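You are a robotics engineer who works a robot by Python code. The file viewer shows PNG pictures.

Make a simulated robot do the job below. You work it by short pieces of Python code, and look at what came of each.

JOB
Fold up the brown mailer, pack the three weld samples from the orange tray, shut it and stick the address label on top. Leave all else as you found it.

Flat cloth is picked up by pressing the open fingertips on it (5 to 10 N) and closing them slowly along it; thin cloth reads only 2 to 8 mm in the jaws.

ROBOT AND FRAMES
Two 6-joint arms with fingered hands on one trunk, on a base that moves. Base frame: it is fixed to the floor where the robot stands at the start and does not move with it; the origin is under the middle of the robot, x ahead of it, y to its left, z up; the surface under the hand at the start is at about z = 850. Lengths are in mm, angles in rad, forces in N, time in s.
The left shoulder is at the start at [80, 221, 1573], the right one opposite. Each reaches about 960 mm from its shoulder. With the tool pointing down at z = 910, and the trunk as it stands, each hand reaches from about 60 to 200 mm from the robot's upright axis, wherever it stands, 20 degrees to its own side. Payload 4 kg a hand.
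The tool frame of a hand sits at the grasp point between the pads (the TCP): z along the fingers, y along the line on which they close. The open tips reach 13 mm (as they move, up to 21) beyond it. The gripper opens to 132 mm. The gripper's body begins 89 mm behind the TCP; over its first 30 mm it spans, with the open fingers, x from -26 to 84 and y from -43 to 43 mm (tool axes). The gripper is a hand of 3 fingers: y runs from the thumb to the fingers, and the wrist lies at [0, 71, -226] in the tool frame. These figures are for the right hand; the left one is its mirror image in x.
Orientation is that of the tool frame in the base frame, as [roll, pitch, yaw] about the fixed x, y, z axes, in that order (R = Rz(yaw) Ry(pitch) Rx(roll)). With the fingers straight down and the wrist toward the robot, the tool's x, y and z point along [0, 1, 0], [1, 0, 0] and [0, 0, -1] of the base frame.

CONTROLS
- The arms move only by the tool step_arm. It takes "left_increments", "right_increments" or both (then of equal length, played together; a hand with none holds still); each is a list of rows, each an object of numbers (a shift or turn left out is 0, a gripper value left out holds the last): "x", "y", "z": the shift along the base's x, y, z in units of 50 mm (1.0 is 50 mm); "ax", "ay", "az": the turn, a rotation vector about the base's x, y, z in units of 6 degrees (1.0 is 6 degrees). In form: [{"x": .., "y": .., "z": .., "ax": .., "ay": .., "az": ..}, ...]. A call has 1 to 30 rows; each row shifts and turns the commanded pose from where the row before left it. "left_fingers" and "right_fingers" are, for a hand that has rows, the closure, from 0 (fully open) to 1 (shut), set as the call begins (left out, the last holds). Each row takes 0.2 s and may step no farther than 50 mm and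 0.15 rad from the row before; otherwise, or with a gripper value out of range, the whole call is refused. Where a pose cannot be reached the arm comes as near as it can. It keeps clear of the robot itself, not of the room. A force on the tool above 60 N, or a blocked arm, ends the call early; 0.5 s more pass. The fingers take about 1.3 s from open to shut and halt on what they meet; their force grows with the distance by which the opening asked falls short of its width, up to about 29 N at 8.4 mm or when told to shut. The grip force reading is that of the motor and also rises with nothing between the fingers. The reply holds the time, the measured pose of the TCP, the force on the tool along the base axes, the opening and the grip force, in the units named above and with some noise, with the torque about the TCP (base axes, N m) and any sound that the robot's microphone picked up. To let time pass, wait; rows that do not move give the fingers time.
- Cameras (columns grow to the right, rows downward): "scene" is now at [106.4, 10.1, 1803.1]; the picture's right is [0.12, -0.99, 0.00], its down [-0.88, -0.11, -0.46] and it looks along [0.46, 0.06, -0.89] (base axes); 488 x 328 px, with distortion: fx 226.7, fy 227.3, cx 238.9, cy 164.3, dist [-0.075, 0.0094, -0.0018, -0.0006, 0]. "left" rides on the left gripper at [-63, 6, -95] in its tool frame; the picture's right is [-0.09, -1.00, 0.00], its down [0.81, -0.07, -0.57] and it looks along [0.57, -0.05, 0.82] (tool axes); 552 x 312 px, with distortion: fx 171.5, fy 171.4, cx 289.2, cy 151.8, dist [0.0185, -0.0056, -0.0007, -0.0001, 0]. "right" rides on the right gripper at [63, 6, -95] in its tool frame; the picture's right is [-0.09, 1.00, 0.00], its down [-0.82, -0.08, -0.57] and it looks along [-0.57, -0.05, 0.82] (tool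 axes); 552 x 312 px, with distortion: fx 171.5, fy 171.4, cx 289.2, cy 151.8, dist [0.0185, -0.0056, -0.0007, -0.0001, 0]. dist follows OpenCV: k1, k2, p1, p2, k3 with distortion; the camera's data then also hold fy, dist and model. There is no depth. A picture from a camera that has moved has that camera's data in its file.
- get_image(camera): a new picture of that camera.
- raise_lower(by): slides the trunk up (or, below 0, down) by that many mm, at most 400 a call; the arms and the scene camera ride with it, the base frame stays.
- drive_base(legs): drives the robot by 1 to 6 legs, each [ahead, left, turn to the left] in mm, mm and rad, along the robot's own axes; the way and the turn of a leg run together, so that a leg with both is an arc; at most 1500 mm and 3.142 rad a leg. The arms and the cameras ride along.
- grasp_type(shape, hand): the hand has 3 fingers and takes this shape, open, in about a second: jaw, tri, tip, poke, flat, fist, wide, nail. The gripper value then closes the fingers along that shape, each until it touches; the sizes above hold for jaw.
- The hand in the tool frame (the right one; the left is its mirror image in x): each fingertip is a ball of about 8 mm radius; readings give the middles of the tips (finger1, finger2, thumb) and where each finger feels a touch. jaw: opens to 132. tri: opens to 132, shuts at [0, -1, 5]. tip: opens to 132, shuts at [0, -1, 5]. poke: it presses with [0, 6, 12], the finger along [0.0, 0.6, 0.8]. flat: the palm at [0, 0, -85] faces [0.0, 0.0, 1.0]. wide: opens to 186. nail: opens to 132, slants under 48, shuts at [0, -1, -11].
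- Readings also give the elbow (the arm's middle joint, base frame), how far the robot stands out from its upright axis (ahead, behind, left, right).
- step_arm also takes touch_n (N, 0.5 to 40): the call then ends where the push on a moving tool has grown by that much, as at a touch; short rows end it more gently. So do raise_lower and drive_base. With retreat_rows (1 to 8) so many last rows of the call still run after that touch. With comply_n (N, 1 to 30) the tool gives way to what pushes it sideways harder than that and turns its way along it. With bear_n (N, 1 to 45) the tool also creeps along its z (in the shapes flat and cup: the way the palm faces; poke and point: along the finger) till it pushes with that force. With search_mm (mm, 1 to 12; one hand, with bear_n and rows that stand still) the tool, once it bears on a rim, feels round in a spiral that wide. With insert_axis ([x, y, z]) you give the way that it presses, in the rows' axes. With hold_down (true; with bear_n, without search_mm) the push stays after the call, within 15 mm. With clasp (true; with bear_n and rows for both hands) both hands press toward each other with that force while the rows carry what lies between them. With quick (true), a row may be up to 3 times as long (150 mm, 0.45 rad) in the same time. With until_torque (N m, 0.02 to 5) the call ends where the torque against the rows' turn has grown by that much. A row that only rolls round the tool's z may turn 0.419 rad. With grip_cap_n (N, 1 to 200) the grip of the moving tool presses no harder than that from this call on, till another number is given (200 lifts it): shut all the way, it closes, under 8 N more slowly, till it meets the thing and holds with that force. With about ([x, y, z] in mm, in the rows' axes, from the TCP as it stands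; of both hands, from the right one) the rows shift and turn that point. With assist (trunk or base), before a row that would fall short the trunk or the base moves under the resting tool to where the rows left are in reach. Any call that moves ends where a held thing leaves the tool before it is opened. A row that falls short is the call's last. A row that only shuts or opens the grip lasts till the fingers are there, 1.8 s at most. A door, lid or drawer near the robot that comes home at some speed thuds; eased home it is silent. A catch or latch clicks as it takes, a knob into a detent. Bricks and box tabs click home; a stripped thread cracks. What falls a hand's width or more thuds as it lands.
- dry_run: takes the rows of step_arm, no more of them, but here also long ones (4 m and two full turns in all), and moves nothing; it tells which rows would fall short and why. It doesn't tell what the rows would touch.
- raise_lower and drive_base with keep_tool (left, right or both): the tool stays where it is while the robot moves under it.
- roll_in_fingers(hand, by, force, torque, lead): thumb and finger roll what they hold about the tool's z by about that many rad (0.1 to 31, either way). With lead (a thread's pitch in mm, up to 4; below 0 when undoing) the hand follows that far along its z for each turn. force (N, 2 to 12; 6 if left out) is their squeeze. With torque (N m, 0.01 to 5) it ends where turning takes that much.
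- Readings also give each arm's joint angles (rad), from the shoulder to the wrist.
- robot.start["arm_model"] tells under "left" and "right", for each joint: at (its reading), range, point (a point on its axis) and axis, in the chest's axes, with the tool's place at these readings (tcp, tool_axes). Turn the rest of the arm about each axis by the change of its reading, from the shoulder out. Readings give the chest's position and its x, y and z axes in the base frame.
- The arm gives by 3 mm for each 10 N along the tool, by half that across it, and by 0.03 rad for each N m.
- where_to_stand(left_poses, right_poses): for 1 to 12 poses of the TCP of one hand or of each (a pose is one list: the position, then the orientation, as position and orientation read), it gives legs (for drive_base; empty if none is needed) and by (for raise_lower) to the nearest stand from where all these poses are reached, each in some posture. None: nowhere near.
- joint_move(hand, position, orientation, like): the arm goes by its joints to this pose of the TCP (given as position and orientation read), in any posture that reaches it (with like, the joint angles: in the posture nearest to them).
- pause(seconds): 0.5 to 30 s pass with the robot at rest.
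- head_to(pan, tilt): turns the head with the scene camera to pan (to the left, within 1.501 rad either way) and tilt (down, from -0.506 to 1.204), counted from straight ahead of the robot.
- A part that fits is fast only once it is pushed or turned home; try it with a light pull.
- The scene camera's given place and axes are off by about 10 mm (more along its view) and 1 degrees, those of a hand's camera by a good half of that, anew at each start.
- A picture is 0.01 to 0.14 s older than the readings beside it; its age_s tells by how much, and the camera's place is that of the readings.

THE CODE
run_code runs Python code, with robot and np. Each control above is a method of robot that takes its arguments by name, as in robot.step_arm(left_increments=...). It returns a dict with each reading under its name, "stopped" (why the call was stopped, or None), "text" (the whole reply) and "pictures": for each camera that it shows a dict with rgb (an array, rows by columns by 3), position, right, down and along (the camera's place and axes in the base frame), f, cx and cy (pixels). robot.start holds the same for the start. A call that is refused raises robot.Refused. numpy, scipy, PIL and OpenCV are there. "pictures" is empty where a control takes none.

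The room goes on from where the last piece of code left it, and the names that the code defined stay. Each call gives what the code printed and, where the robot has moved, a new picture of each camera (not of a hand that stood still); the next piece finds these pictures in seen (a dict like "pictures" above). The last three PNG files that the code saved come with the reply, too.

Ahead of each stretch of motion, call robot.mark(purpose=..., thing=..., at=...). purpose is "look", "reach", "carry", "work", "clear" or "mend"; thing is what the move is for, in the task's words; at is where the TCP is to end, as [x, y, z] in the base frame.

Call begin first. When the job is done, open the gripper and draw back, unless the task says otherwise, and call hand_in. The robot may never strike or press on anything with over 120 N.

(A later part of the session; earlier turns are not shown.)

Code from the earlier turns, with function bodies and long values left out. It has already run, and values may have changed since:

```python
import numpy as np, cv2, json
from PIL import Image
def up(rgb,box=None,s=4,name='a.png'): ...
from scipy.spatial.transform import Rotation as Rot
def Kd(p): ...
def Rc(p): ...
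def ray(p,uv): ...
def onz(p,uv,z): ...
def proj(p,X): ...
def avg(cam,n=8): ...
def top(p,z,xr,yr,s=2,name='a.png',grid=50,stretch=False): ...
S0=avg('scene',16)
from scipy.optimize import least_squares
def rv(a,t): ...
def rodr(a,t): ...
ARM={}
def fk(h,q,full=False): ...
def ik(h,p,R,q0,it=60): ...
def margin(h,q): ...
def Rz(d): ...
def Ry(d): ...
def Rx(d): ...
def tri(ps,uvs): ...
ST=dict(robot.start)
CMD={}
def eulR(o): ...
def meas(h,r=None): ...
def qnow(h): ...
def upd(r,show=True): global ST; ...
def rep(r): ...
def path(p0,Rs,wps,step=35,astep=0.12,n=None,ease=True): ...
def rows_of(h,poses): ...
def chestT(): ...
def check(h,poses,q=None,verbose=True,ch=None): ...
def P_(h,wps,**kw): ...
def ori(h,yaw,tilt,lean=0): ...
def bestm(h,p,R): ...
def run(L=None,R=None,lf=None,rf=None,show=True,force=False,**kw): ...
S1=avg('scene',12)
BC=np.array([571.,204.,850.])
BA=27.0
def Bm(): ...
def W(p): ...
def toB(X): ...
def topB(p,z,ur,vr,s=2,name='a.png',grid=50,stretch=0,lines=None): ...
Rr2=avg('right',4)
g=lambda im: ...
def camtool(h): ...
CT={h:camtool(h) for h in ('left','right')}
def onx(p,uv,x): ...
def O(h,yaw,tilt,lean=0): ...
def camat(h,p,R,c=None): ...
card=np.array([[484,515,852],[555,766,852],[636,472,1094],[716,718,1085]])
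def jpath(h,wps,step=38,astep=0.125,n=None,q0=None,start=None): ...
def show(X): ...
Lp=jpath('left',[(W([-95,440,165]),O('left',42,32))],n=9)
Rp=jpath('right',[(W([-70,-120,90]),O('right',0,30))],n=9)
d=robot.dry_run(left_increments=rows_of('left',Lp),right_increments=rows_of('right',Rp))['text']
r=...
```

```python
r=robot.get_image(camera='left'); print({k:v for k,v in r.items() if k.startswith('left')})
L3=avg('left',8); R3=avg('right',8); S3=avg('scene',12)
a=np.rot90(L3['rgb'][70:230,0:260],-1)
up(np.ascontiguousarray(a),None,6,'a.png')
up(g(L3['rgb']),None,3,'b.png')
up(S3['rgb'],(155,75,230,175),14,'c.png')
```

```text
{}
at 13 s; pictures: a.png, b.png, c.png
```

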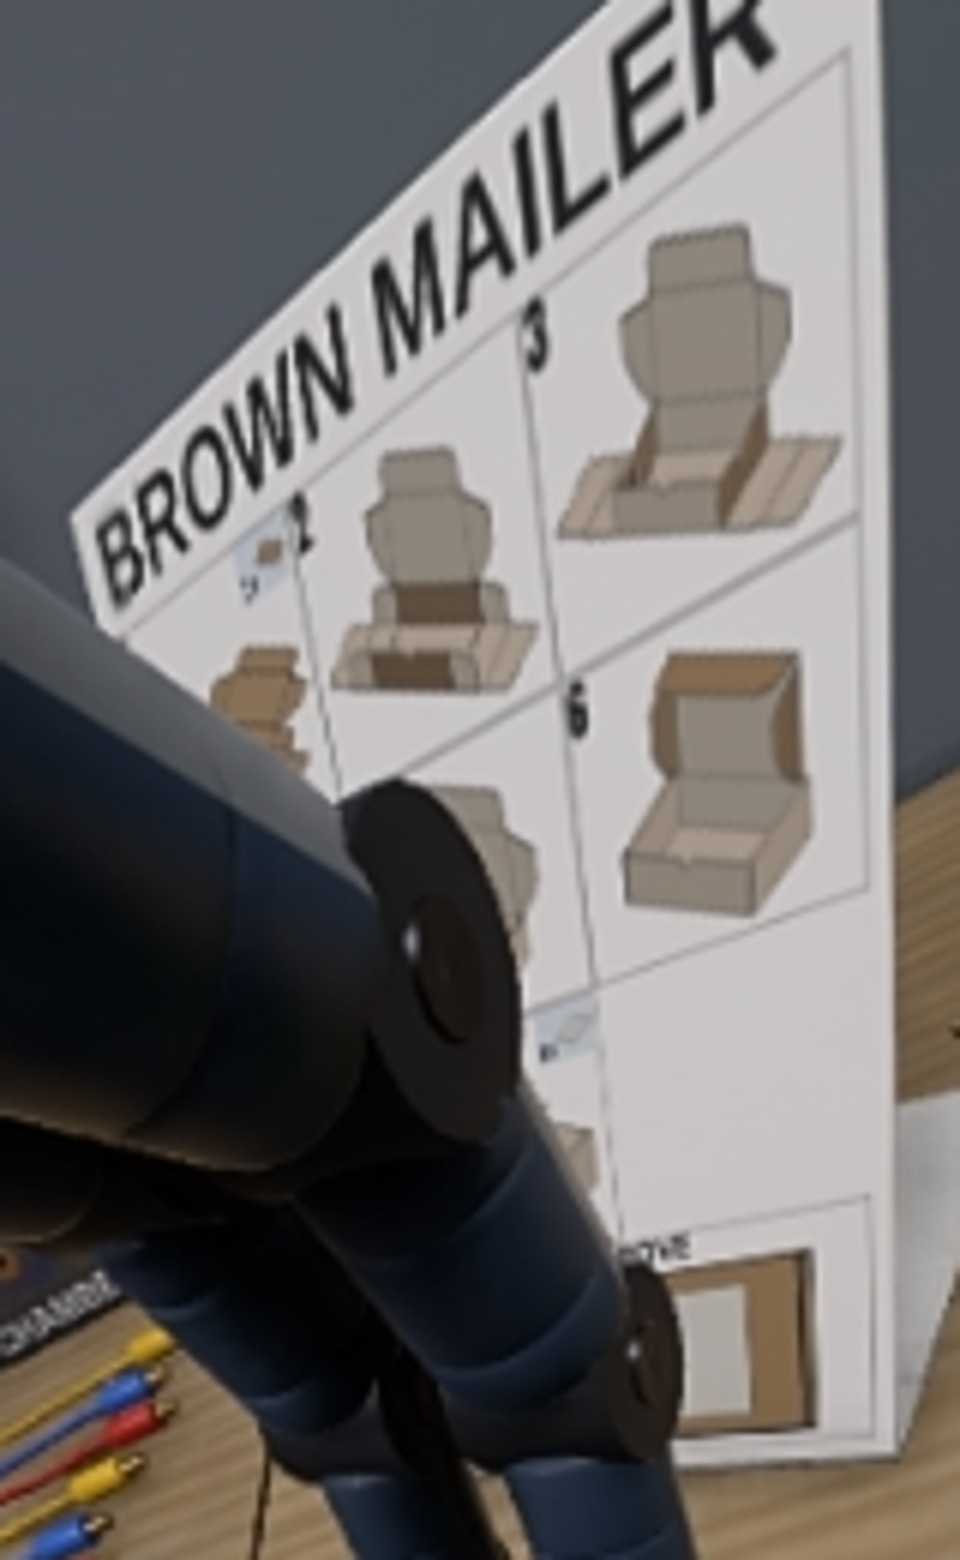

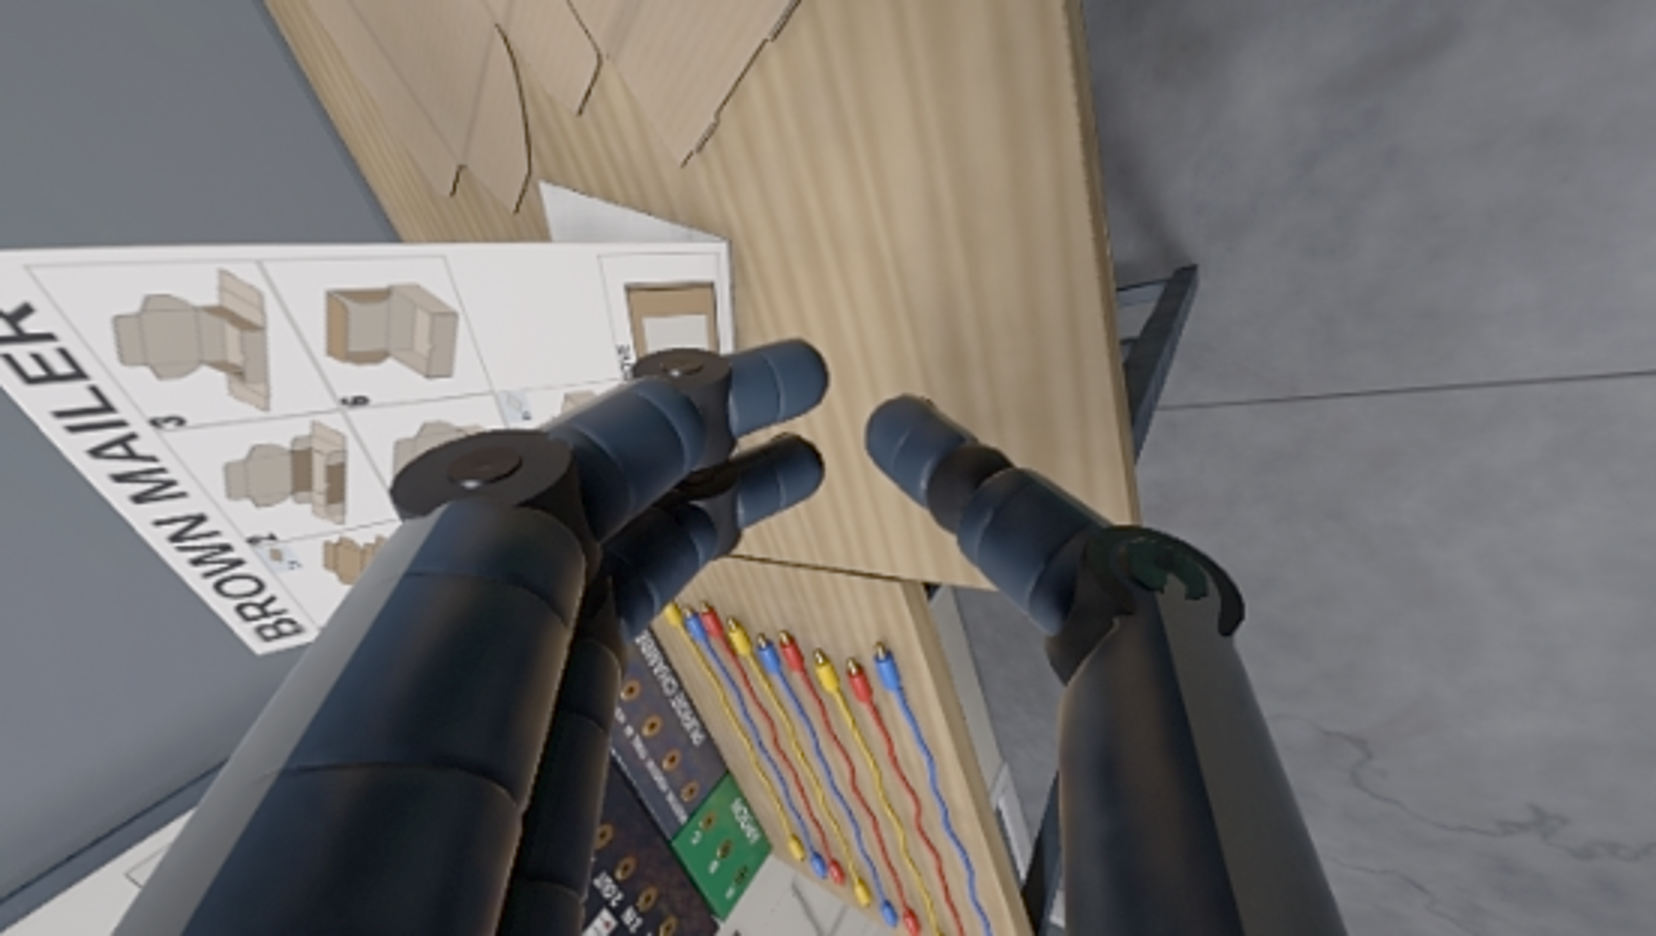

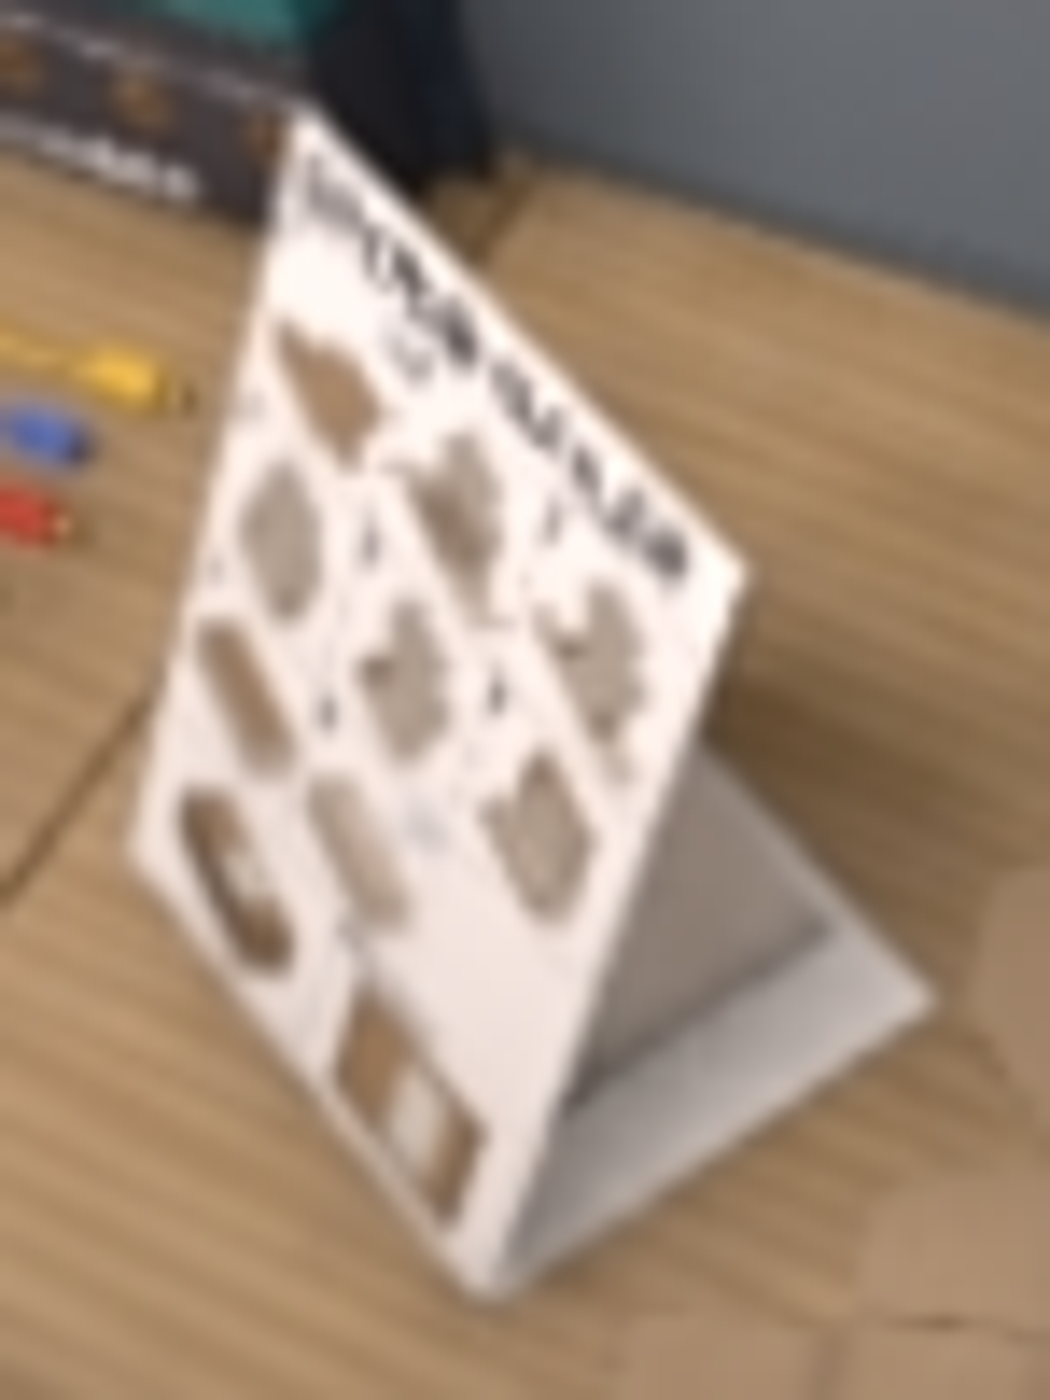

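```python
VIEWS={'S0':('scene',S0,None),'S1':('scene',S1,None),'S3':('scene',S3,None)}
def relpose(h,p):
    """tool pose that belongs to a hand picture"""
    c=CT[h]; R=Rc(p).T@Rc(c); return np.array(p['position'])-R@c['position'],R
def TP(R,ptB,tip): return W(ptB)-R@np.array(tip,float)
RLh=O('left',90,15); THL=[0,-9,4]
RRs=O('right',0,10); THR=[0,-24.9,-12.8]
Lp=jpath('left',[(W([-50,230,110]),O('left',80,25)),(TP(RLh,[0,72,35],THL),RLh)])
Rp=jpath('right',[(TP(RRs,[-160,-45,32],THR),RRs)],n=len(Lp)-3)
show(Lp); show(Rp); check('left',Lp); check('right',Rp)
robot.mark(purpose='reach',thing='brown mailer',at=Lp[-1][0].tolist())
r=run(L=Lp,R=Rp,lf=1.0)
print(r['left_fingertips'],r['right_fingertips'])
L4=avg('left',6); R4=avg('right',6); S4=avg('scene',6); ST4=dict(ST)
up(g(L4['rgb']),None,3,'a.png'); up(g(R4['rgb']),None,3,'b.png')
```

```text
[-79, 407, 156] | [-66, 373, 147] | [-56, 338, 137] | [-50, 302, 128] | [-48, 266, 119] | [-50, 229, 110] | [-32, 200, 93] | [-18, 169, 78] | [-8, 135, 64] | [-2, 100, 52] | [0, 64, 41]
[-76, -110, 80] | [-82, -100, 71] | [-89, -91, 62] | [-96, -81, 53] | [-105, -72, 45] | [-114, -63, 37] | [-123, -54, 30] | [-133, -45, 24]
left n 11 min margin 0.20 bad [] q [-0.39, 0.21, 1.22, -0.4, -1.6, -1.16]
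right n 8 min margin 0.13 bad [] q [-0.51, -0.04, 1.46, 0.26, -1.88, 0.54]
t=16.5 stop=None
 l p=[542.3, 258.7, 892.0] F=[-0.3, -0.2, -0.1] T=[0.03, -0.01, 0.0] w=0.0 g=28.4
 r p=[474.6, 101.9, 875.5] F=[-0.4, -1.0, -0.6] T=[-0.01, -0.02, 0.01] w=32.1 g=0.1
  left joints allow a turn about the tool's z of: [1.571, -4.363]
  right joints allow a turn about the tool's z of: [2.269, -3.665]
   left off [ 0.5 -2.6  0.8] rot [ 0.  -0.   0.2]
   right off [ 1.9 -1.5  1.8] rot [-0.  -0.   0.1]
[[-12.0, 0.8, 3.4], [12.3, 1.5, 3.1], [0.1, 2.9, 0.6]] [[12.1, 24.8, -10.0], [-11.9, 24.0, -10.5], [0.1, -24.9, -12.8]]
at 17 s; pictures: scene, right, left, a.png, b.png
```

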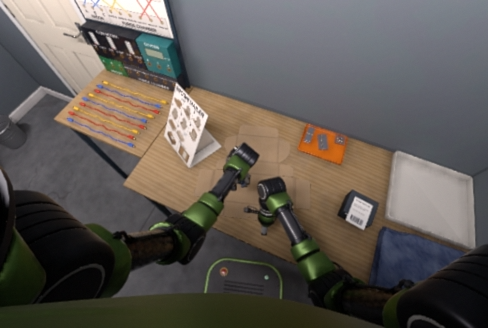

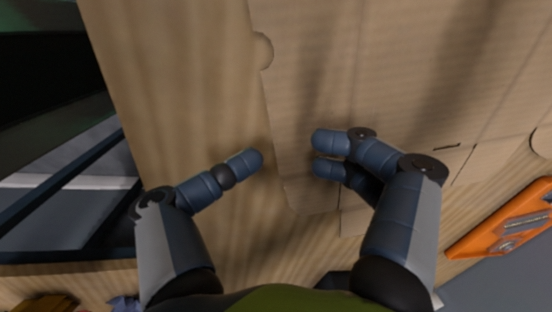

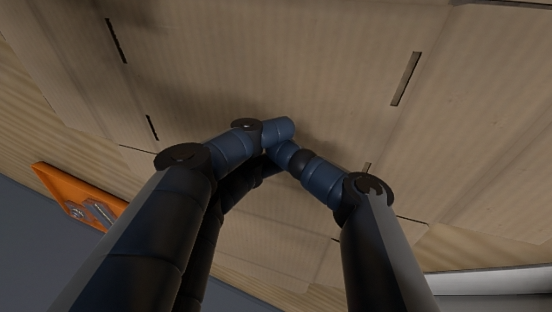

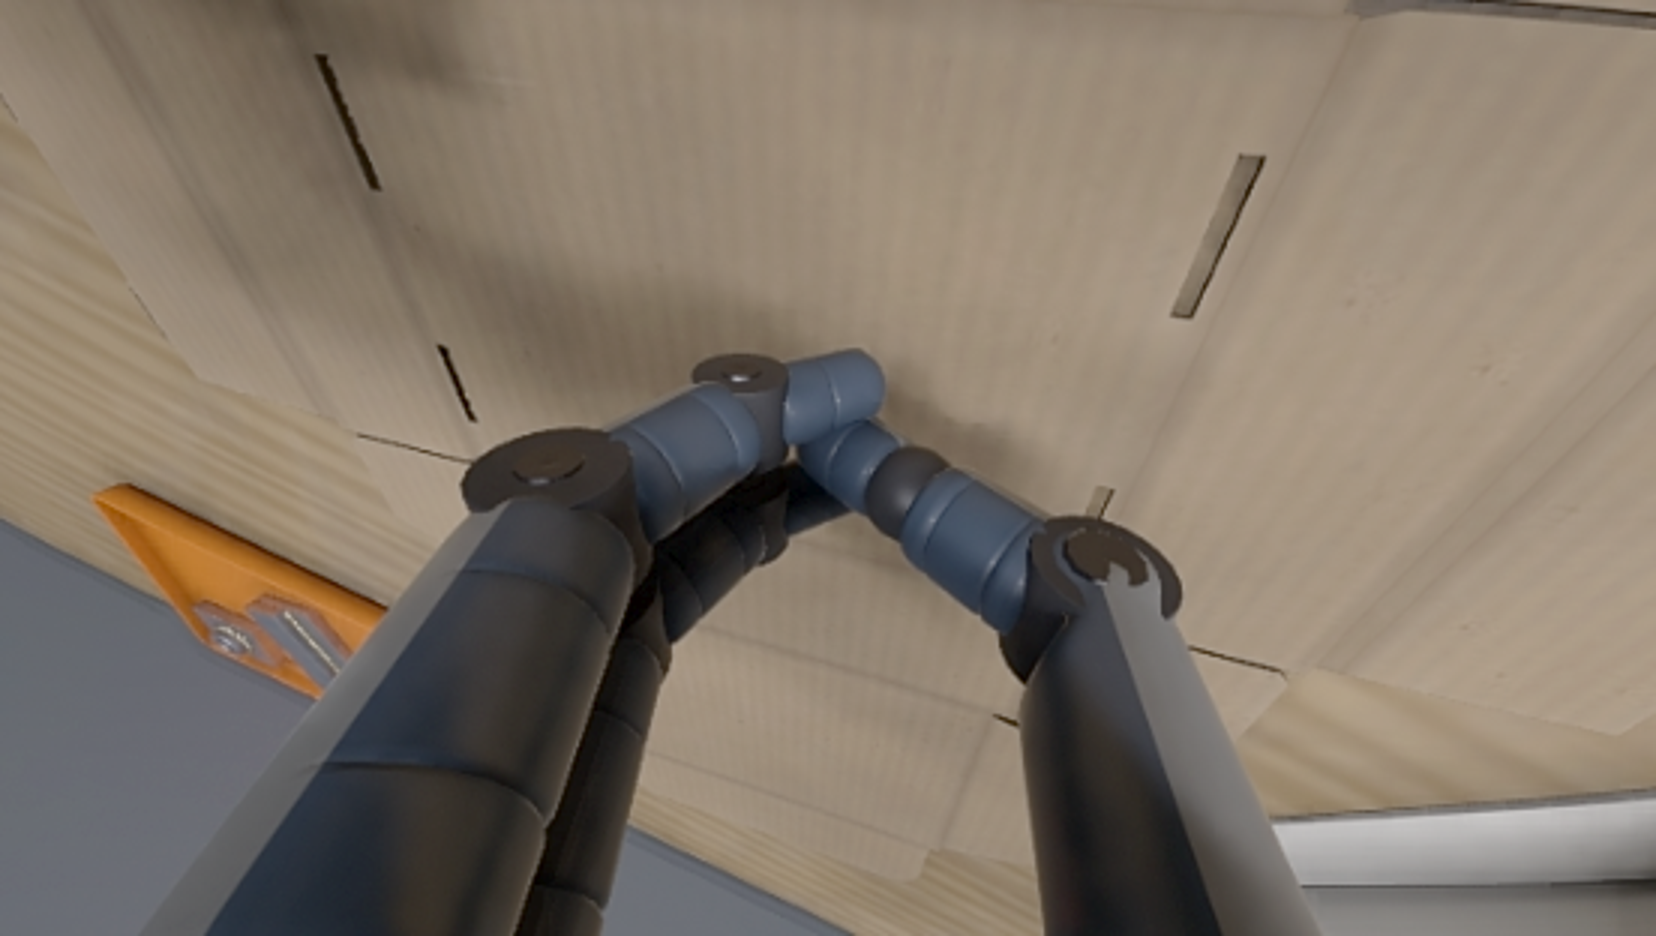

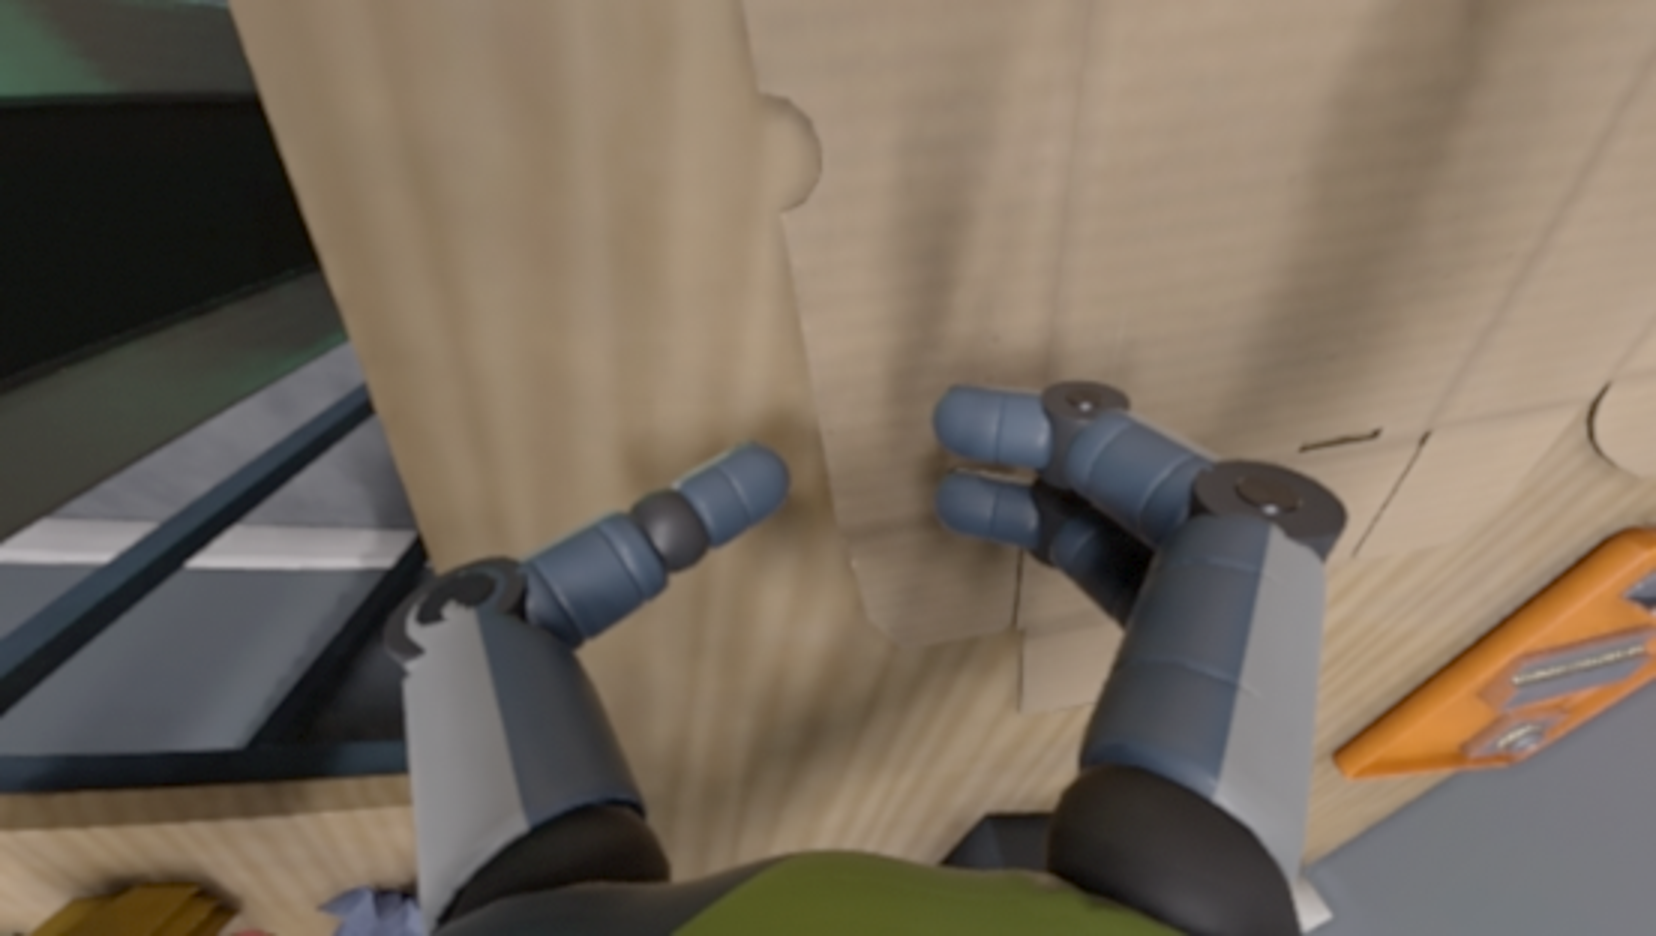

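```python
def tips(h,r=None):
    r=r or ST; p,R=meas(h,r); return toB(p+np.array(r[h+'_fingertips'])@R.T)
p,R=CMD['left']
robot.mark(purpose='reach',thing='brown mailer',at=(p+[0,0,-32]).tolist())
Lp=P_('left',[(p+[0,0,-22],None)],n=2)+path(p+[0,0,-22],R,[(p+[0,0,-46],None)],step=3)
r=run(L=Lp,touch_n=4)
print(tips('left')); print(r['text'])
```

```text
t=18.7 stop=stopped in row 6 (left hand): the force on the tool changed by as much as was asked; the commanded pose now lies on the row's line, as far along as the tool got
 l p=[543.1, 261.6, 864.7] F=[-0.1, -0.4, 1.3] T=[-0.04, 0.02, 0.01] w=0.0 g=29.1
 r p=[474.7, 101.1, 874.3] F=[0.5, 0.5, 0.1] T=[0.01, 0.01, 0.01] w=32.1 g=0.0
  left joints allow a turn about the tool's z of: [1.571, -4.363]
  stopped in row 6 (left hand): the force on the tool changed by as much as was asked; the commanded pose now lies on the row's line, as far along as the tool got
   left off [ 1.3  0.3 19.5] rot [ 0.  -0.   0.2]
[[-10.7  62.3  11.6]
 [ 13.6  61.8  12.1]
 [  1.4  61.   14.9]]
clock: 18.7
left_position: [543.1, 261.6, 864.7]
left_orientation: [2.88, -0.001, 0.474]
left_contact_force: [-0.1, -0.4, 1.3]
left_ft_torque: [-0.04, 0.02, 0.01]
left_gripper_width: 0.0
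left_grasp_force: 29.1
left_shape: jaw
left_fingertips: [[-12.0, 0.8, 3.4], [12.3, 1.5, 3.1], [0.1, 2.9, 0.6]]
left_joint angles: [-0.4, 0.22, 0.0, 1.127, -0.403, -1.527, -1.121]
left_elbow: [220.5, 223.0, 1213.2]
right_position: [474.7, 101.1, 874.3]
right_orientation: [2.967, 0.001, 2.043]
right_contact_force: [0.5, 0.5, 0.1]
right_ft_torque: [0.01, 0.01, 0.01]
right_gripper_width: 32.1
right_grasp_force: 0.0
right_shape: nail
right_fingertips: [[12.1, 24.8, -10.0], [-11.9, 24.0, -10.5], [0.1, -24.9, -12.8]]
right_joint angles: [-0.506, -0.056, 0.0, 1.487, 0.26, -1.887, 0.536]
right_elbow: [317.9, -160.2, 1194.8]
left joints allow a turn about the tool's z of: [1.571, -4.363]
trunk travel left (down, up): [-825.0, 15.0]
robot x, y, heading: [135.7, -16.8, 0.477]
stands out: [543.0, 290.0, 315.0, 318.0]
chest position: [137.3, -17.3, 1572.9]
chest axes: [[0.8874, 0.461, -0.0023], [-0.461, 0.8874, 0.0], [0.002, 0.0011, 1.0]]
head pan, tilt: [0.12, 1.086]
stopped in row 6 (left hand): the force on the tool changed by as much as was asked; the commanded pose now lies on the row's line, as far along as the tool got
at 19 s; pictures: scene, left
```

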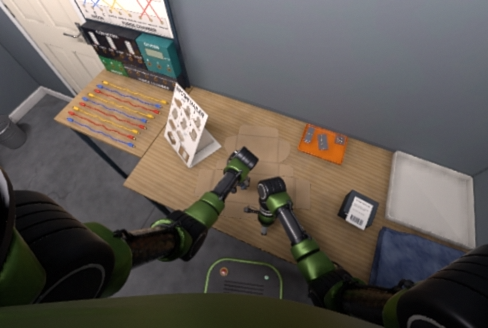

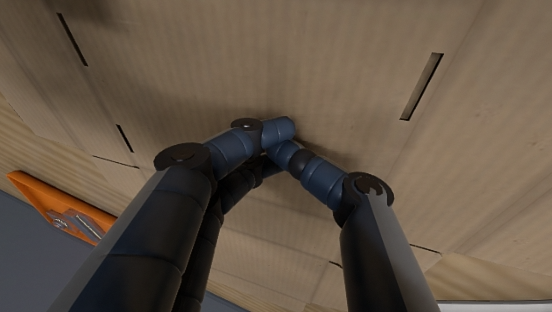

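```python
def px3(l): return np.array(l,float)/3-1/3
names=['s1','s2','sv','ca','cb','ce','tu','tv','fu','nv','ba','bb']
x0=dict(s1=24,s2=50,sv=109,ca=73,cb=113,ce=180,tu=66,tv=254,fu=142,nv=14,ba=73,bb=114)
obs=[ # view, point fn, pixel(3x)
('left',L4,lambda d:(-d['s2'],d['sv']),(1252,156)),('left',L4,lambda d:(-d['s1'],d['sv']),(1182,317)),('left',L4,lambda d:(d['s1'],d['sv']),(1105.5,488)),
('left',L4,lambda d:(-d['s2'],-d['sv']),(322,56)),('left',L4,lambda d:(-d['s1'],-d['sv']),(376,189)),('left',L4,lambda d:(d['s1'],-d['sv']),(443,346)),('left',L4,lambda d:(d['s2'],-d['sv']),(472,421)),
('left',L4,lambda d:(d['ca'],d['ce']),(1286,673)),('left',L4,lambda d:(d['tu'],d['tv']),(1620,735)),('left',L4,lambda d:(d['ca'],-d['ce']),(357,434)),('left',L4,lambda d:(d['tu'],-d['tv']),(198,378)),
('left',L3,lambda d:(d['tu'],d['tv']),(683,166)),('left',L3,lambda d:(d['ca'],d['ce']),(601,57)),
('right',R3,lambda d:(-d['s2'],-d['sv']),(770,250)),('right',R3,lambda d:(-d['s1'],-d['sv']),(845,233.5)),('right',R3,lambda d:(d['s1'],-d['sv']),(949,210)),('right',R3,lambda d:(d['s2'],-d['sv']),(1006.5,196)),
('right',R3,lambda d:(-d['ca'],-d['cb']),(713,276)),('right',R3,lambda d:(d['ca'],-d['cb']),(1044,197)),('right',R3,lambda d:(-d['fu'],-d['cb']),(500,323)),('right',R3,lambda d:(-d['tu'],-d['tv']),(805,552)),('right',R3,lambda d:(d['ca'],-d['ce']),(1034,337)),
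('right',R4,lambda d:(-d['fu'],d['nv']),(761,93)),('right',R4,lambda d:(-d['fu'],-d['nv']),(782,212)),('right',R4,lambda d:(d['s1'],-d['sv']),(1301,447)),('right',R4,lambda d:(d['s2'],-d['sv']),(1380,432)),
('right',R4,lambda d:(d['ca'],-d['cb']),(1428,432)),('right',R4,lambda d:(d['ca'],-d['ce']),(1353,555)),('right',R4,lambda d:(-d['tu'],-d['tv']),(1020,711)),('right',R4,lambda d:(-d['ca'],-d['ce']),(1016,625)),
('right',Rr2,lambda d:(-d['tu'],-d['tv']),(421,262)),('right',Rr2,lambda d:(d['tu'],-d['tv']),(714,233)),('right',Rr2,lambda d:(-d['ca'],-d['ce']),(268,55)),
]
sil=[('right',(0.1,-24.9,-12.8),[(790,480),(783,456),(780,508)]),('right',(12.2,25,-10),[(934,420),(942,447),(942,398)]),('right',(-11.7,24.5,-10.2),[(936,500),(945,523),(943,482)]),
('right',(0,-74.9,4.3),[(575,423),(600,429),(613,452)]),('right',(12,74.1,5.1),[(1140,370),(1150,345),(1175,334)]),('right',(-11.5,74.3,4.9),[(1119,455),(1125,433),(1142,424)]),
('left',(-12.2,74,5.1),[(470,310),(505,325),(521,355),(512,385)]),('left',(12.4,74.1,4.7),[(515,416),(542,428),(552,452),(543,480)]),('left',(0.2,-74.9,4.1),[(1145,455),(1158,428),(1190,418)]),('left',(-12,0.8,3.4),[(882,368),(885,390),(878,412)])]
def camfix(h,e):
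    c=CT[h]; M=Rot.from_rotvec(np.radians(e[3:6])).as_matrix()
    return dict(c,position=c['position']+e[:3],right=M@c['right'],down=M@c['down'],along=M@c['along'])
def unpack(x):
    return {'left':camfix('left',x[:6]),'right':camfix('right',x[6:12])},x[12:16],dict(zip(names,x[17:])),x[16]
def resid(x,verbose=False):
    C,b,d,rad=unpack(x); out=[]
    for h,p,f,uv in obs:
        t,R=relpose(h,p); c=camat(h,t,R,C[h]); u,v=f(d)
        X=np.array([b[0],b[1],b[2]])+Rz(b[3])@[u,v,0]
        e=proj(c,X)[0]-px3(uv); out+=list(e/0.8)
        if verbose: print(h,round(u),round(v),e)
    for h,c0,pts in sil:
        v=ray(C[h],px3(pts)); w=np.array(c0)-C[h]['position']
        e=np.linalg.norm(np.cross(v,w),axis=1)-rad; out+=list(e/0.7)
        if verbose: print(h,c0,e)
    out+=list(x[:3]/6)+list(x[3:6]/0.7)+list(x[6:9]/6)+list(x[9:12]/0.7)+[(b[2]-853)/1.0,(rad-8)/0.5,(d['ba']-73),(d['bb']-114)]
    return np.array(out)
xi=np.r_[np.zeros(12),571,204,853,27,8,[x0[n] for n in names]]
sol=least_squares(resid,xi,loss='soft_l1'); resid(sol.x,True)
print(sol.x[:6],sol.x[6:12],sol.x[12:17],{n:round(v,1) for n,v in zip(names,sol.x[17:])})
```

```text
left -54 109 [0.2 0.3]
left -24 109 [-0.2  0. ]
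left 24 109 [-0.   0.4]
left -54 -109 [-0.6  0.6]
left -24 -109 [-0.1  0.3]
left 24 -109 [-0.1  0.3]
left 54 -109 [0.9 0.4]
left 77 179 [0.3 0.4]
left 67 256 [-0.1 -0.2]
left 77 -179 [-1. -0.]
left 67 -256 [1.3 0.4]
left 67 256 [-0.3  0.2]
left 77 179 [-0.4 -1.7]
right -54 -109 [-1.5  0.4]
right -24 -109 [-1.2 -0. ]
right 24 -109 [-0.8 -0.5]
right 54 -109 [-0.5 -0.5]
right -77 -113 [-1.9  0.5]
right 77 -113 [-0.1 -0.6]
right -141 -113 [-0.2  1.4]
right -67 -256 [0.  0.7]
right 77 -179 [-0.9 -0.5]
right -141 11 [0. 0.]
right -141 -11 [ 0.3 -0. ]
right 24 -109 [-0.3  0.1]
right 54 -109 [-0.1  0.2]
right 77 -113 [ 1.1 -0.1]
right 77 -179 [-0.6  0.8]
right -67 -256 [0.5 1. ]
right -77 -179 [-1.2 -0.4]
right -67 -256 [ 0.7 -0.4]
right 67 -256 [-0.3  0.4]
right -77 -179 [ 1.9 -2.6]
right (0.1, -24.9, -12.8) [-0.4  0.5 -0.1]
right (12.2, 25, -10) [ 0.6  1.5 -0.1]
right (-11.7, 24.5, -10.2) [ 0.  -0.1 -0.2]
right (0, -74.9, 4.3) [ 0.2 -0.2 -0.8]
right (12, 74.1, 5.1) [-0.1  0.2 -0.2]
right (-11.5, 74.3, 4.9) [ 0.6  0.6 -0.2]
left (-12.2, 74, 5.1) [-1.4 -1.1 -0.2  1.4]
left (12.4, 74.1, 4.7) [-0.3 -0.1 -0.2  1. ]
left (0.2, -74.9, 4.1) [-0.5  0.3  0.7]
left (-12, 0.8, 3.4) [-0.5 -0.3  0.6]
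[ 3.1 -5.5  4.8 -0.3 -0.1  0.2] [  8.2   5.1 -10.    1.1  -0.4  -0.2] [562.  217.4 853.3  27.8   8.1] {'s1': np.float64(24.1), 's2': np.float64(54.3), 'sv': np.float64(109.3), 'ca': np.float64(76.7), 'cb': np.float64(113.4), 'ce': np.float64(179.3), 'tu': np.float64(67.1), 'tv': np.float64(256.3), 'fu': np.float64(140.6), 'nv': np.float64(10.8), 'ba': np.float64(73.0), 'bb': np.float64(114.0)}
at 19 s; pictures: none, as the robot has not moved
```

```python
CC,b_,DIM,_=unpack(sol.x)
oldBC,oldBA=BC.copy(),BA
# scene points picked in the old rectified view of S1
pk=np.array([(465,1130),(1038,1124),(465,760),(1033,750),(488,590),(1012,582),(490,230),(1010,222)],float)
Sold=proj(S1,np.c_[375-pk[:,1]/2.5,300-pk[:,0]/2.5,np.full(8,2)]@Bm().T+BC)
BC=np.array([562.0,217.4,851.3]); BA=27.8
def sfix(p,e):
    R=Rc(p); M=Rot.from_rotvec(np.radians(e[3:6])).as_matrix(); R2=M@R
    return dict(p,position=np.array(p['position'])+R.T@e[:3],right=R2[0],down=R2[1],along=R2[2])
def hfix(h,p):
    t,R=relpose(h,p); c=camat(h,t,R,CC[h]); return dict(p,**{k:c[k] for k in('position','right','down','along')})
ES=np.zeros(6)
def cam(c,n=5):
    p=avg(c,n); return sfix(p,ES) if c=='scene' else hfix(c,p)
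L5=cam('left')
a=topB(hfix('right',R3),2,(-160,360),(-280,0),3,None,grid=25,stretch=4)
b=topB(hfix('left',L4),2,(-160,360),(0,280),3,None,grid=25,stretch=4)
Image.fromarray(np.hstack([b,a])).save('a.png')
topB(hfix('left',L3),2,(-100,360),(50,350),3,'b.png',grid=25,stretch=4)
```

```text
at 19 s; pictures: a.png, b.png
```

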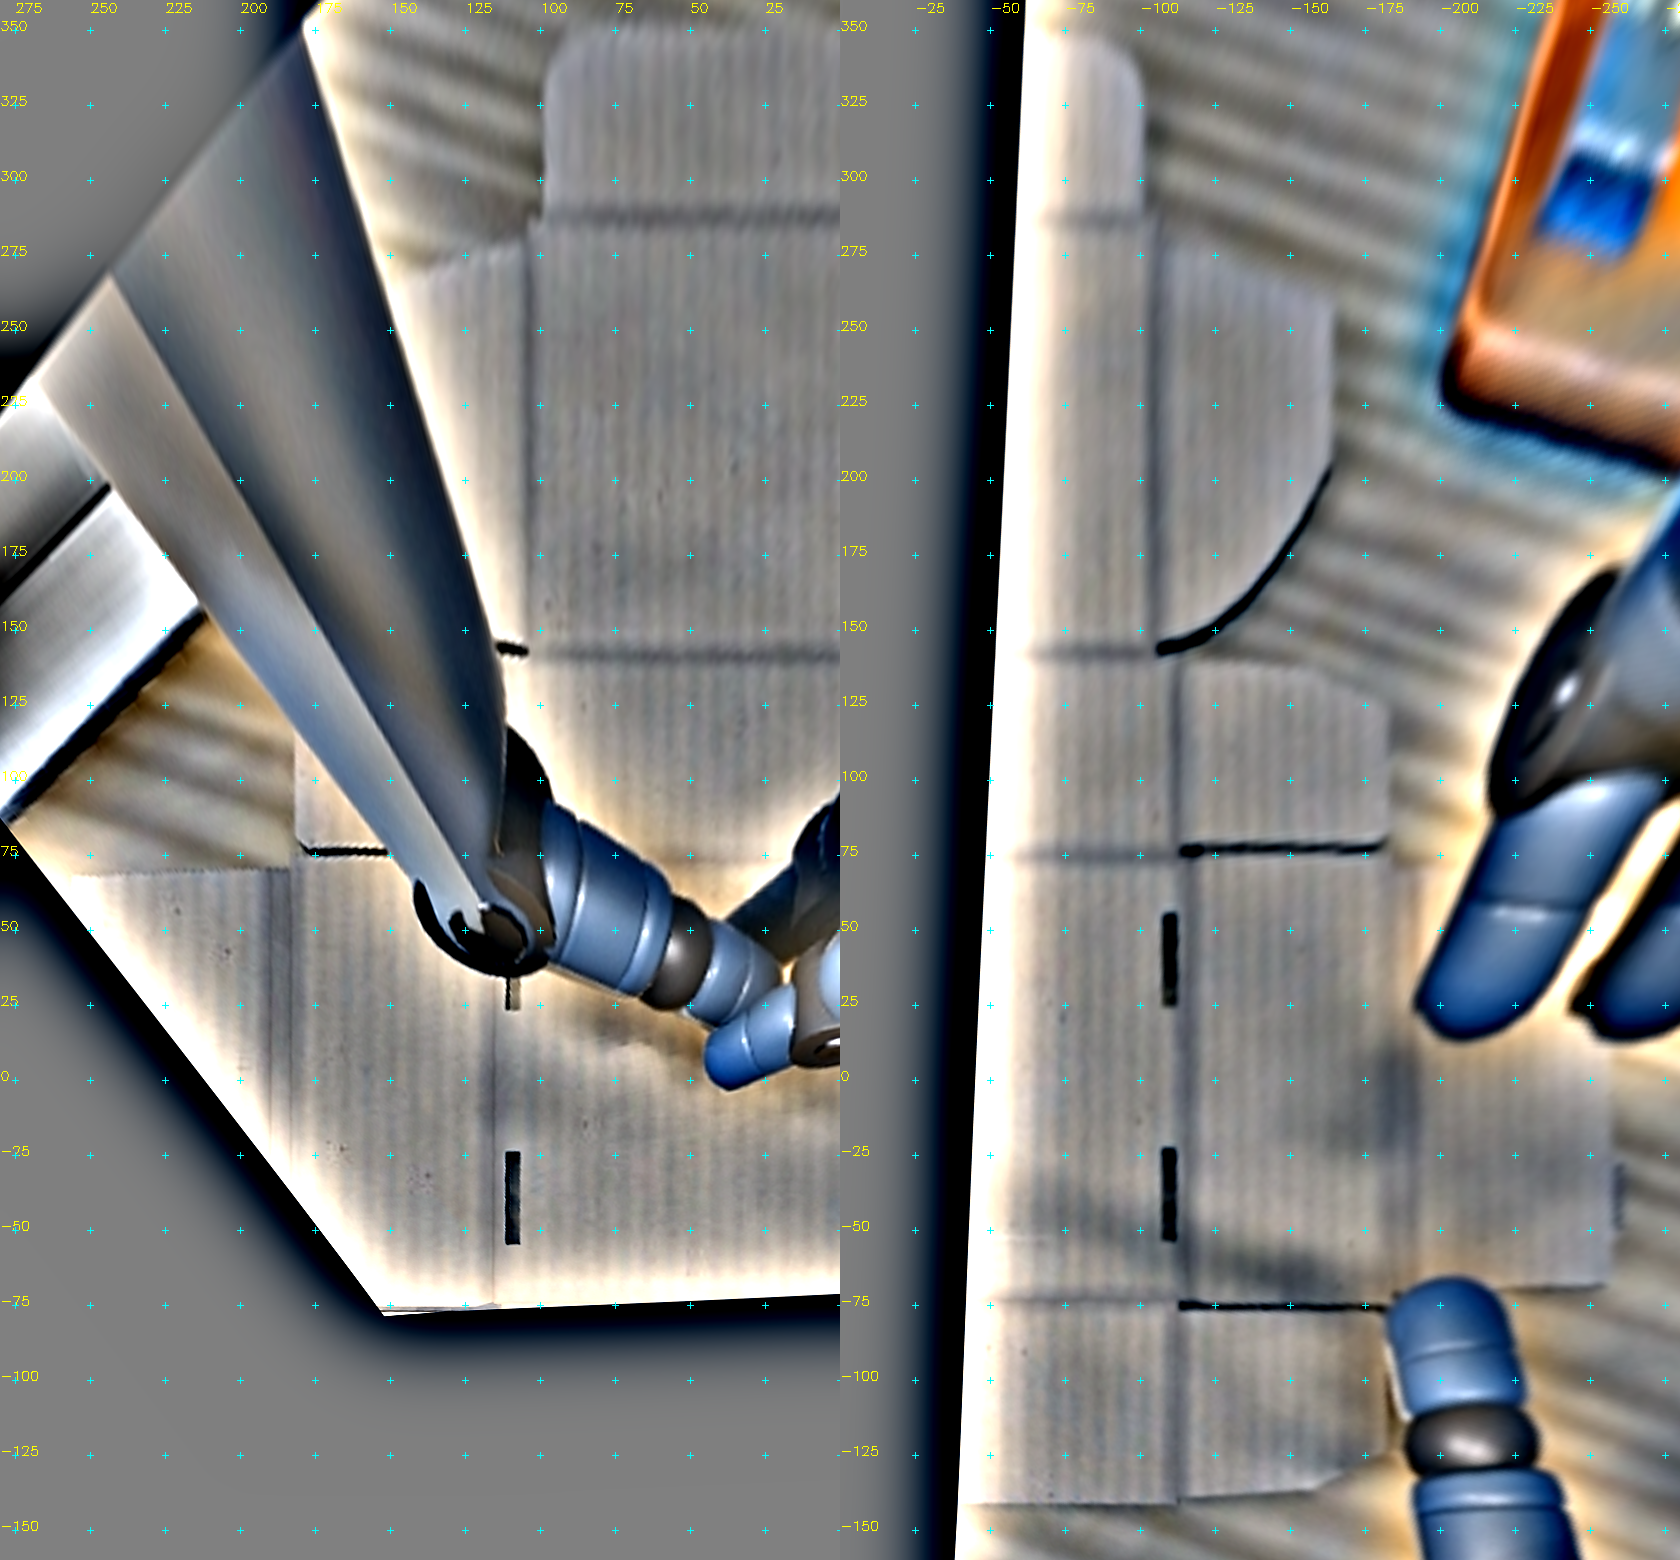

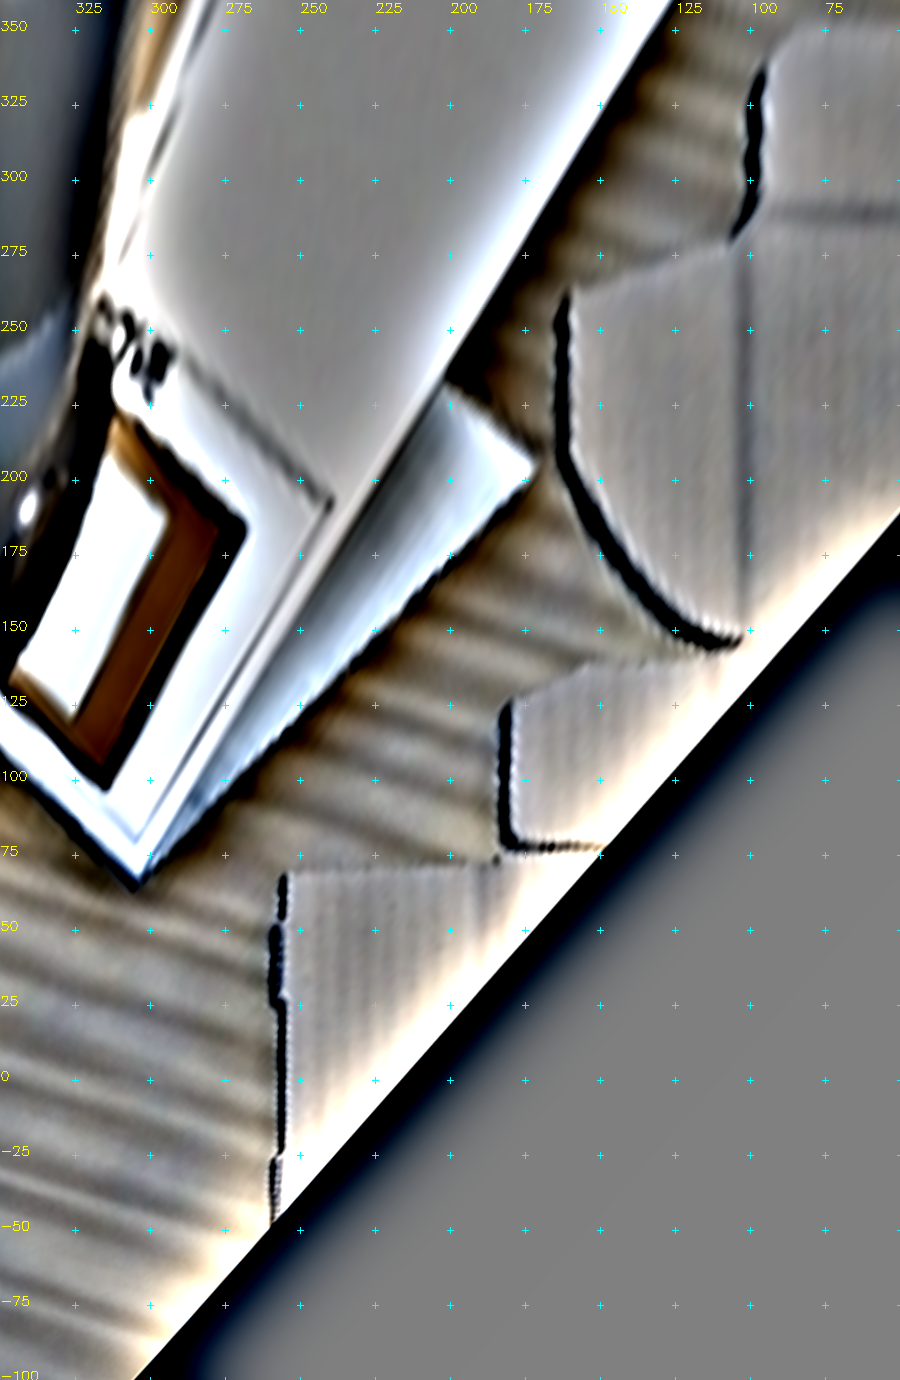

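```python
Xs=np.array([W([u,v,2]) for u,v in [(-74,114),(-74,-114),(74,114),(74,-114),(142,106),(142,-106),(288,104),(288,-104)]])
s2=least_squares(lambda e:np.r_[(proj(sfix(S1,e),Xs)-Sold).ravel()/0.3,e[:2]/8,e[2]/14,e[3:]/1.0],np.zeros(6)); ES=s2.x; print(ES,(proj(sfix(S1,ES),Xs)-Sold).ravel())
def rotm(axis,pt,deg):
    M=np.eye(4); Rm=rodr(np.array(axis,float),np.radians(deg)); M[:3,:3]=Rm; M[:3,3]=np.array(pt)-Rm@np.array(pt,float); return M
ANG0=dict(F=0,B=0,lid=0,tuck=0,FL=0,FR=0,BL=0,BR=0,DL=0,DR=0,SL=0,SR=0,SL1=0,SL2=0,SR1=0,SR2=0)
def panels(A):
    A=dict(ANG0,**A); out={}; z=1.0
    def put(n,M,pts): out[n]=(np.c_[np.array(pts,float),np.full(len(pts),z),np.ones(len(pts))]@M.T)[:,:3]
    put('base',np.eye(4),[(-74,-115.5),(-74,115.5),(74,115.5),(74,-115.5)])
    MF=rotm([0,1,0],[-74,0,z],A['F']); put('F',MF,[(-74,-112.5),(-74,112.5),(-141,112.5),(-141,-112.5)])
    MB=rotm([0,-1,0],[74,0,z],A['B']); put('B',MB,[(74,-112.5),(74,112.5),(142,112.5),(142,-112.5)])
    ML=MB@rotm([0,-1,0],[142,0,z],A['lid']); put('lid',ML,[(142,-104.5),(142,104.5),(288,104.5),(288,-104.5)])
    MT=ML@rotm([0,-1,0],[288,0,z],A['tuck']); put('tuck',MT,[(288,-99),(288,99),(335,99),(346,93),(350,82),(350,-82),(346,-93),(335,-99)])
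    for s,c in ((1,'L'),(-1,'R')):
        ax=[s,0,0]
        put('F'+c,MF@rotm(ax,[0,s*112.5,z],A['F'+c]),[(-77,s*112.5),(-77,s*182),(-124,s*182),(-137,s*156),(-139,s*112.5)])
        put('B'+c,MB@rotm(ax,[0,s*112.5,z],A['B'+c]),[(77,s*112.5),(77,s*182),(124,s*182),(137,s*156),(139,s*112.5)])
        put('D'+c,ML@rotm(ax,[0,s*104.5,z],A['D'+c]),[(144,s*104.5),(149,s*121),(162,s*137),(180,s*151),(205,s*163),(260,s*163.5),(281,s*104.5)])
        M1=rotm(ax,[0,s*115.5,z],A['S'+c]); put('S'+c,M1,[(-75,s*115.5),(75,s*115.5),(75,s*183.5),(-75,s*183.5)])
        M2=M1@rotm(ax,[0,s*183.5,z],A['S'+c+'1']); put('S'+c+'1',M2,[(-70,s*183.5),(70,s*183.5),(70,s*190),(-70,s*190)])
        M3=M2@rotm(ax,[0,s*190,z],A['S'+c+'2']); put('S'+c+'2',M3,[(-70,s*190),(70,s*190),(67.5,s*256),(-67.5,s*256)])
    return out
def overlay(p,A,s=3,box=None,name='a.png',only=None,gam=True):
    im=p['rgb']; im=g(im) if gam else im
    im=cv2.resize(im,None,fx=s,fy=s,interpolation=cv2.INTER_CUBIC)
    if A is not None:
      for n,P in panels(A).items():
        if only and n not in only: continue
        for a,b in zip(P,np.roll(P,-1,0)):
            X=np.array([W(a+(b-a)*t) for t in np.linspace(0,1,14)]); uv=(proj(p,X)+.5)*s-.5
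            for k in range(0,13):
                if uv[k].min()>-3000 and uv[k+1].min()>-3000 and np.abs(uv[k:k+2]).max()<6000: cv2.line(im,tuple(int(x) for x in uv[k]*8),tuple(int(x) for x in (uv[k]*.4+uv[k+1]*.6)*8),(255,0,60),1,cv2.LINE_AA,3)
    if box: im=im[box[1]*s:box[3]*s,box[0]*s:box[2]*s]
    if name: Image.fromarray(im).save(name)
    return im
print(tips('left'),tips('right'))
RRs=O('right',0,8)
pl,Rl=CMD['left']; CMD['left']=(pl,RLh)
robot.mark(purpose='work',thing='brown mailer',at=(pl+[0,0,-2.5]).tolist())
a=TP(RRs,[-157,-45,15],THR)
Rp=P_('right',[(a,RRs)],n=3)
r=run(L=P_('left',[(pl+[0,0,-2.2],RLh)],n=3),R=Rp)
robot.mark(purpose='reach',thing='front wall of the mailer',at=(a+[0,0,-7]).tolist())
r=run(R=P_('right',[(a+[0,0,-14],RRs)],step=1.5),touch_n=2.5)
print(tips('left'),tips('right'))
R5=cam('right'); overlay(R5,{},name='a.png'); overlay(R5,None,s=10,box=(200,110,340,210),name='b.png')
```

```text
[ 0.6  2.7 -3.2 -0.3  1.   0.1] [ 0.2 -0.1 -0.1 -0.1  0.1  0.   0.2  0.3 -0.2  0.   0.2  0.2 -0.1 -0.2
 -0.2 -0.1]
[[-8.1 46.4 10.3]
 [16.2 45.5 10.8]
 [ 4.  45.  13.6]] [[-108.6  -50.3   37.1]
 [-109.8  -74.3   37.5]
 [-158.2  -61.7   31.3]]
t=20.2 stop=None
 l p=[541.4, 260.2, 864.1] F=[1.0, -1.7, 4.7] T=[-0.03, -0.01, -0.02] w=0.0 g=29.2
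 r p=[469.0, 116.3, 859.7] F=[-0.6, 0.4, -1.0] T=[0.01, 0.04, 0.0] w=32.1 g=0.1
  left joints allow a turn about the tool's z of: [1.571, -4.363]
  right joints allow a turn about the tool's z of: [2.443, -0.698]
   left off [-1.7 -1.4  1.6] rot [ 0.  -0.   0.2]
   right off [ 1.5 -0.4  2.6] rot [-0.1 -0.2  0.2]
t=22.3 stop=stopped in row 8 (right hand): the force on the tool changed by as much as was asked; the commanded pose now lies on the row's line, as far along as the tool got
 l p=[541.2, 260.3, 864.2] F=[0.5, 0.8, 0.9] T=[0.0, 0.04, 0.02] w=0.0 g=29.0
 r p=[467.1, 116.3, 852.0] F=[-0.5, 0.1, 0.8] T=[0.01, -0.01, 0.03] w=33.0 g=0.1
  right joints allow a turn about the tool's z of: [2.269, -3.665]
  stopped in row 8 (right hand): the force on the tool changed by as much as was asked; the commanded pose now lies on the row's line, as far along as the tool got
   right off [-0.4 -0.4  8.9] rot [-0.1 -0.1  0.2]
[[-10.4  46.1   9.8]
 [ 13.9  45.3  10.3]
 [  1.7  44.7  13.1]] [[-108.   -33.    14. ]
 [-108.8  -57.    14.5]
 [-158.4  -44.9    9.3]]
at 22 s; pictures: scene, right, a.png, b.png
```

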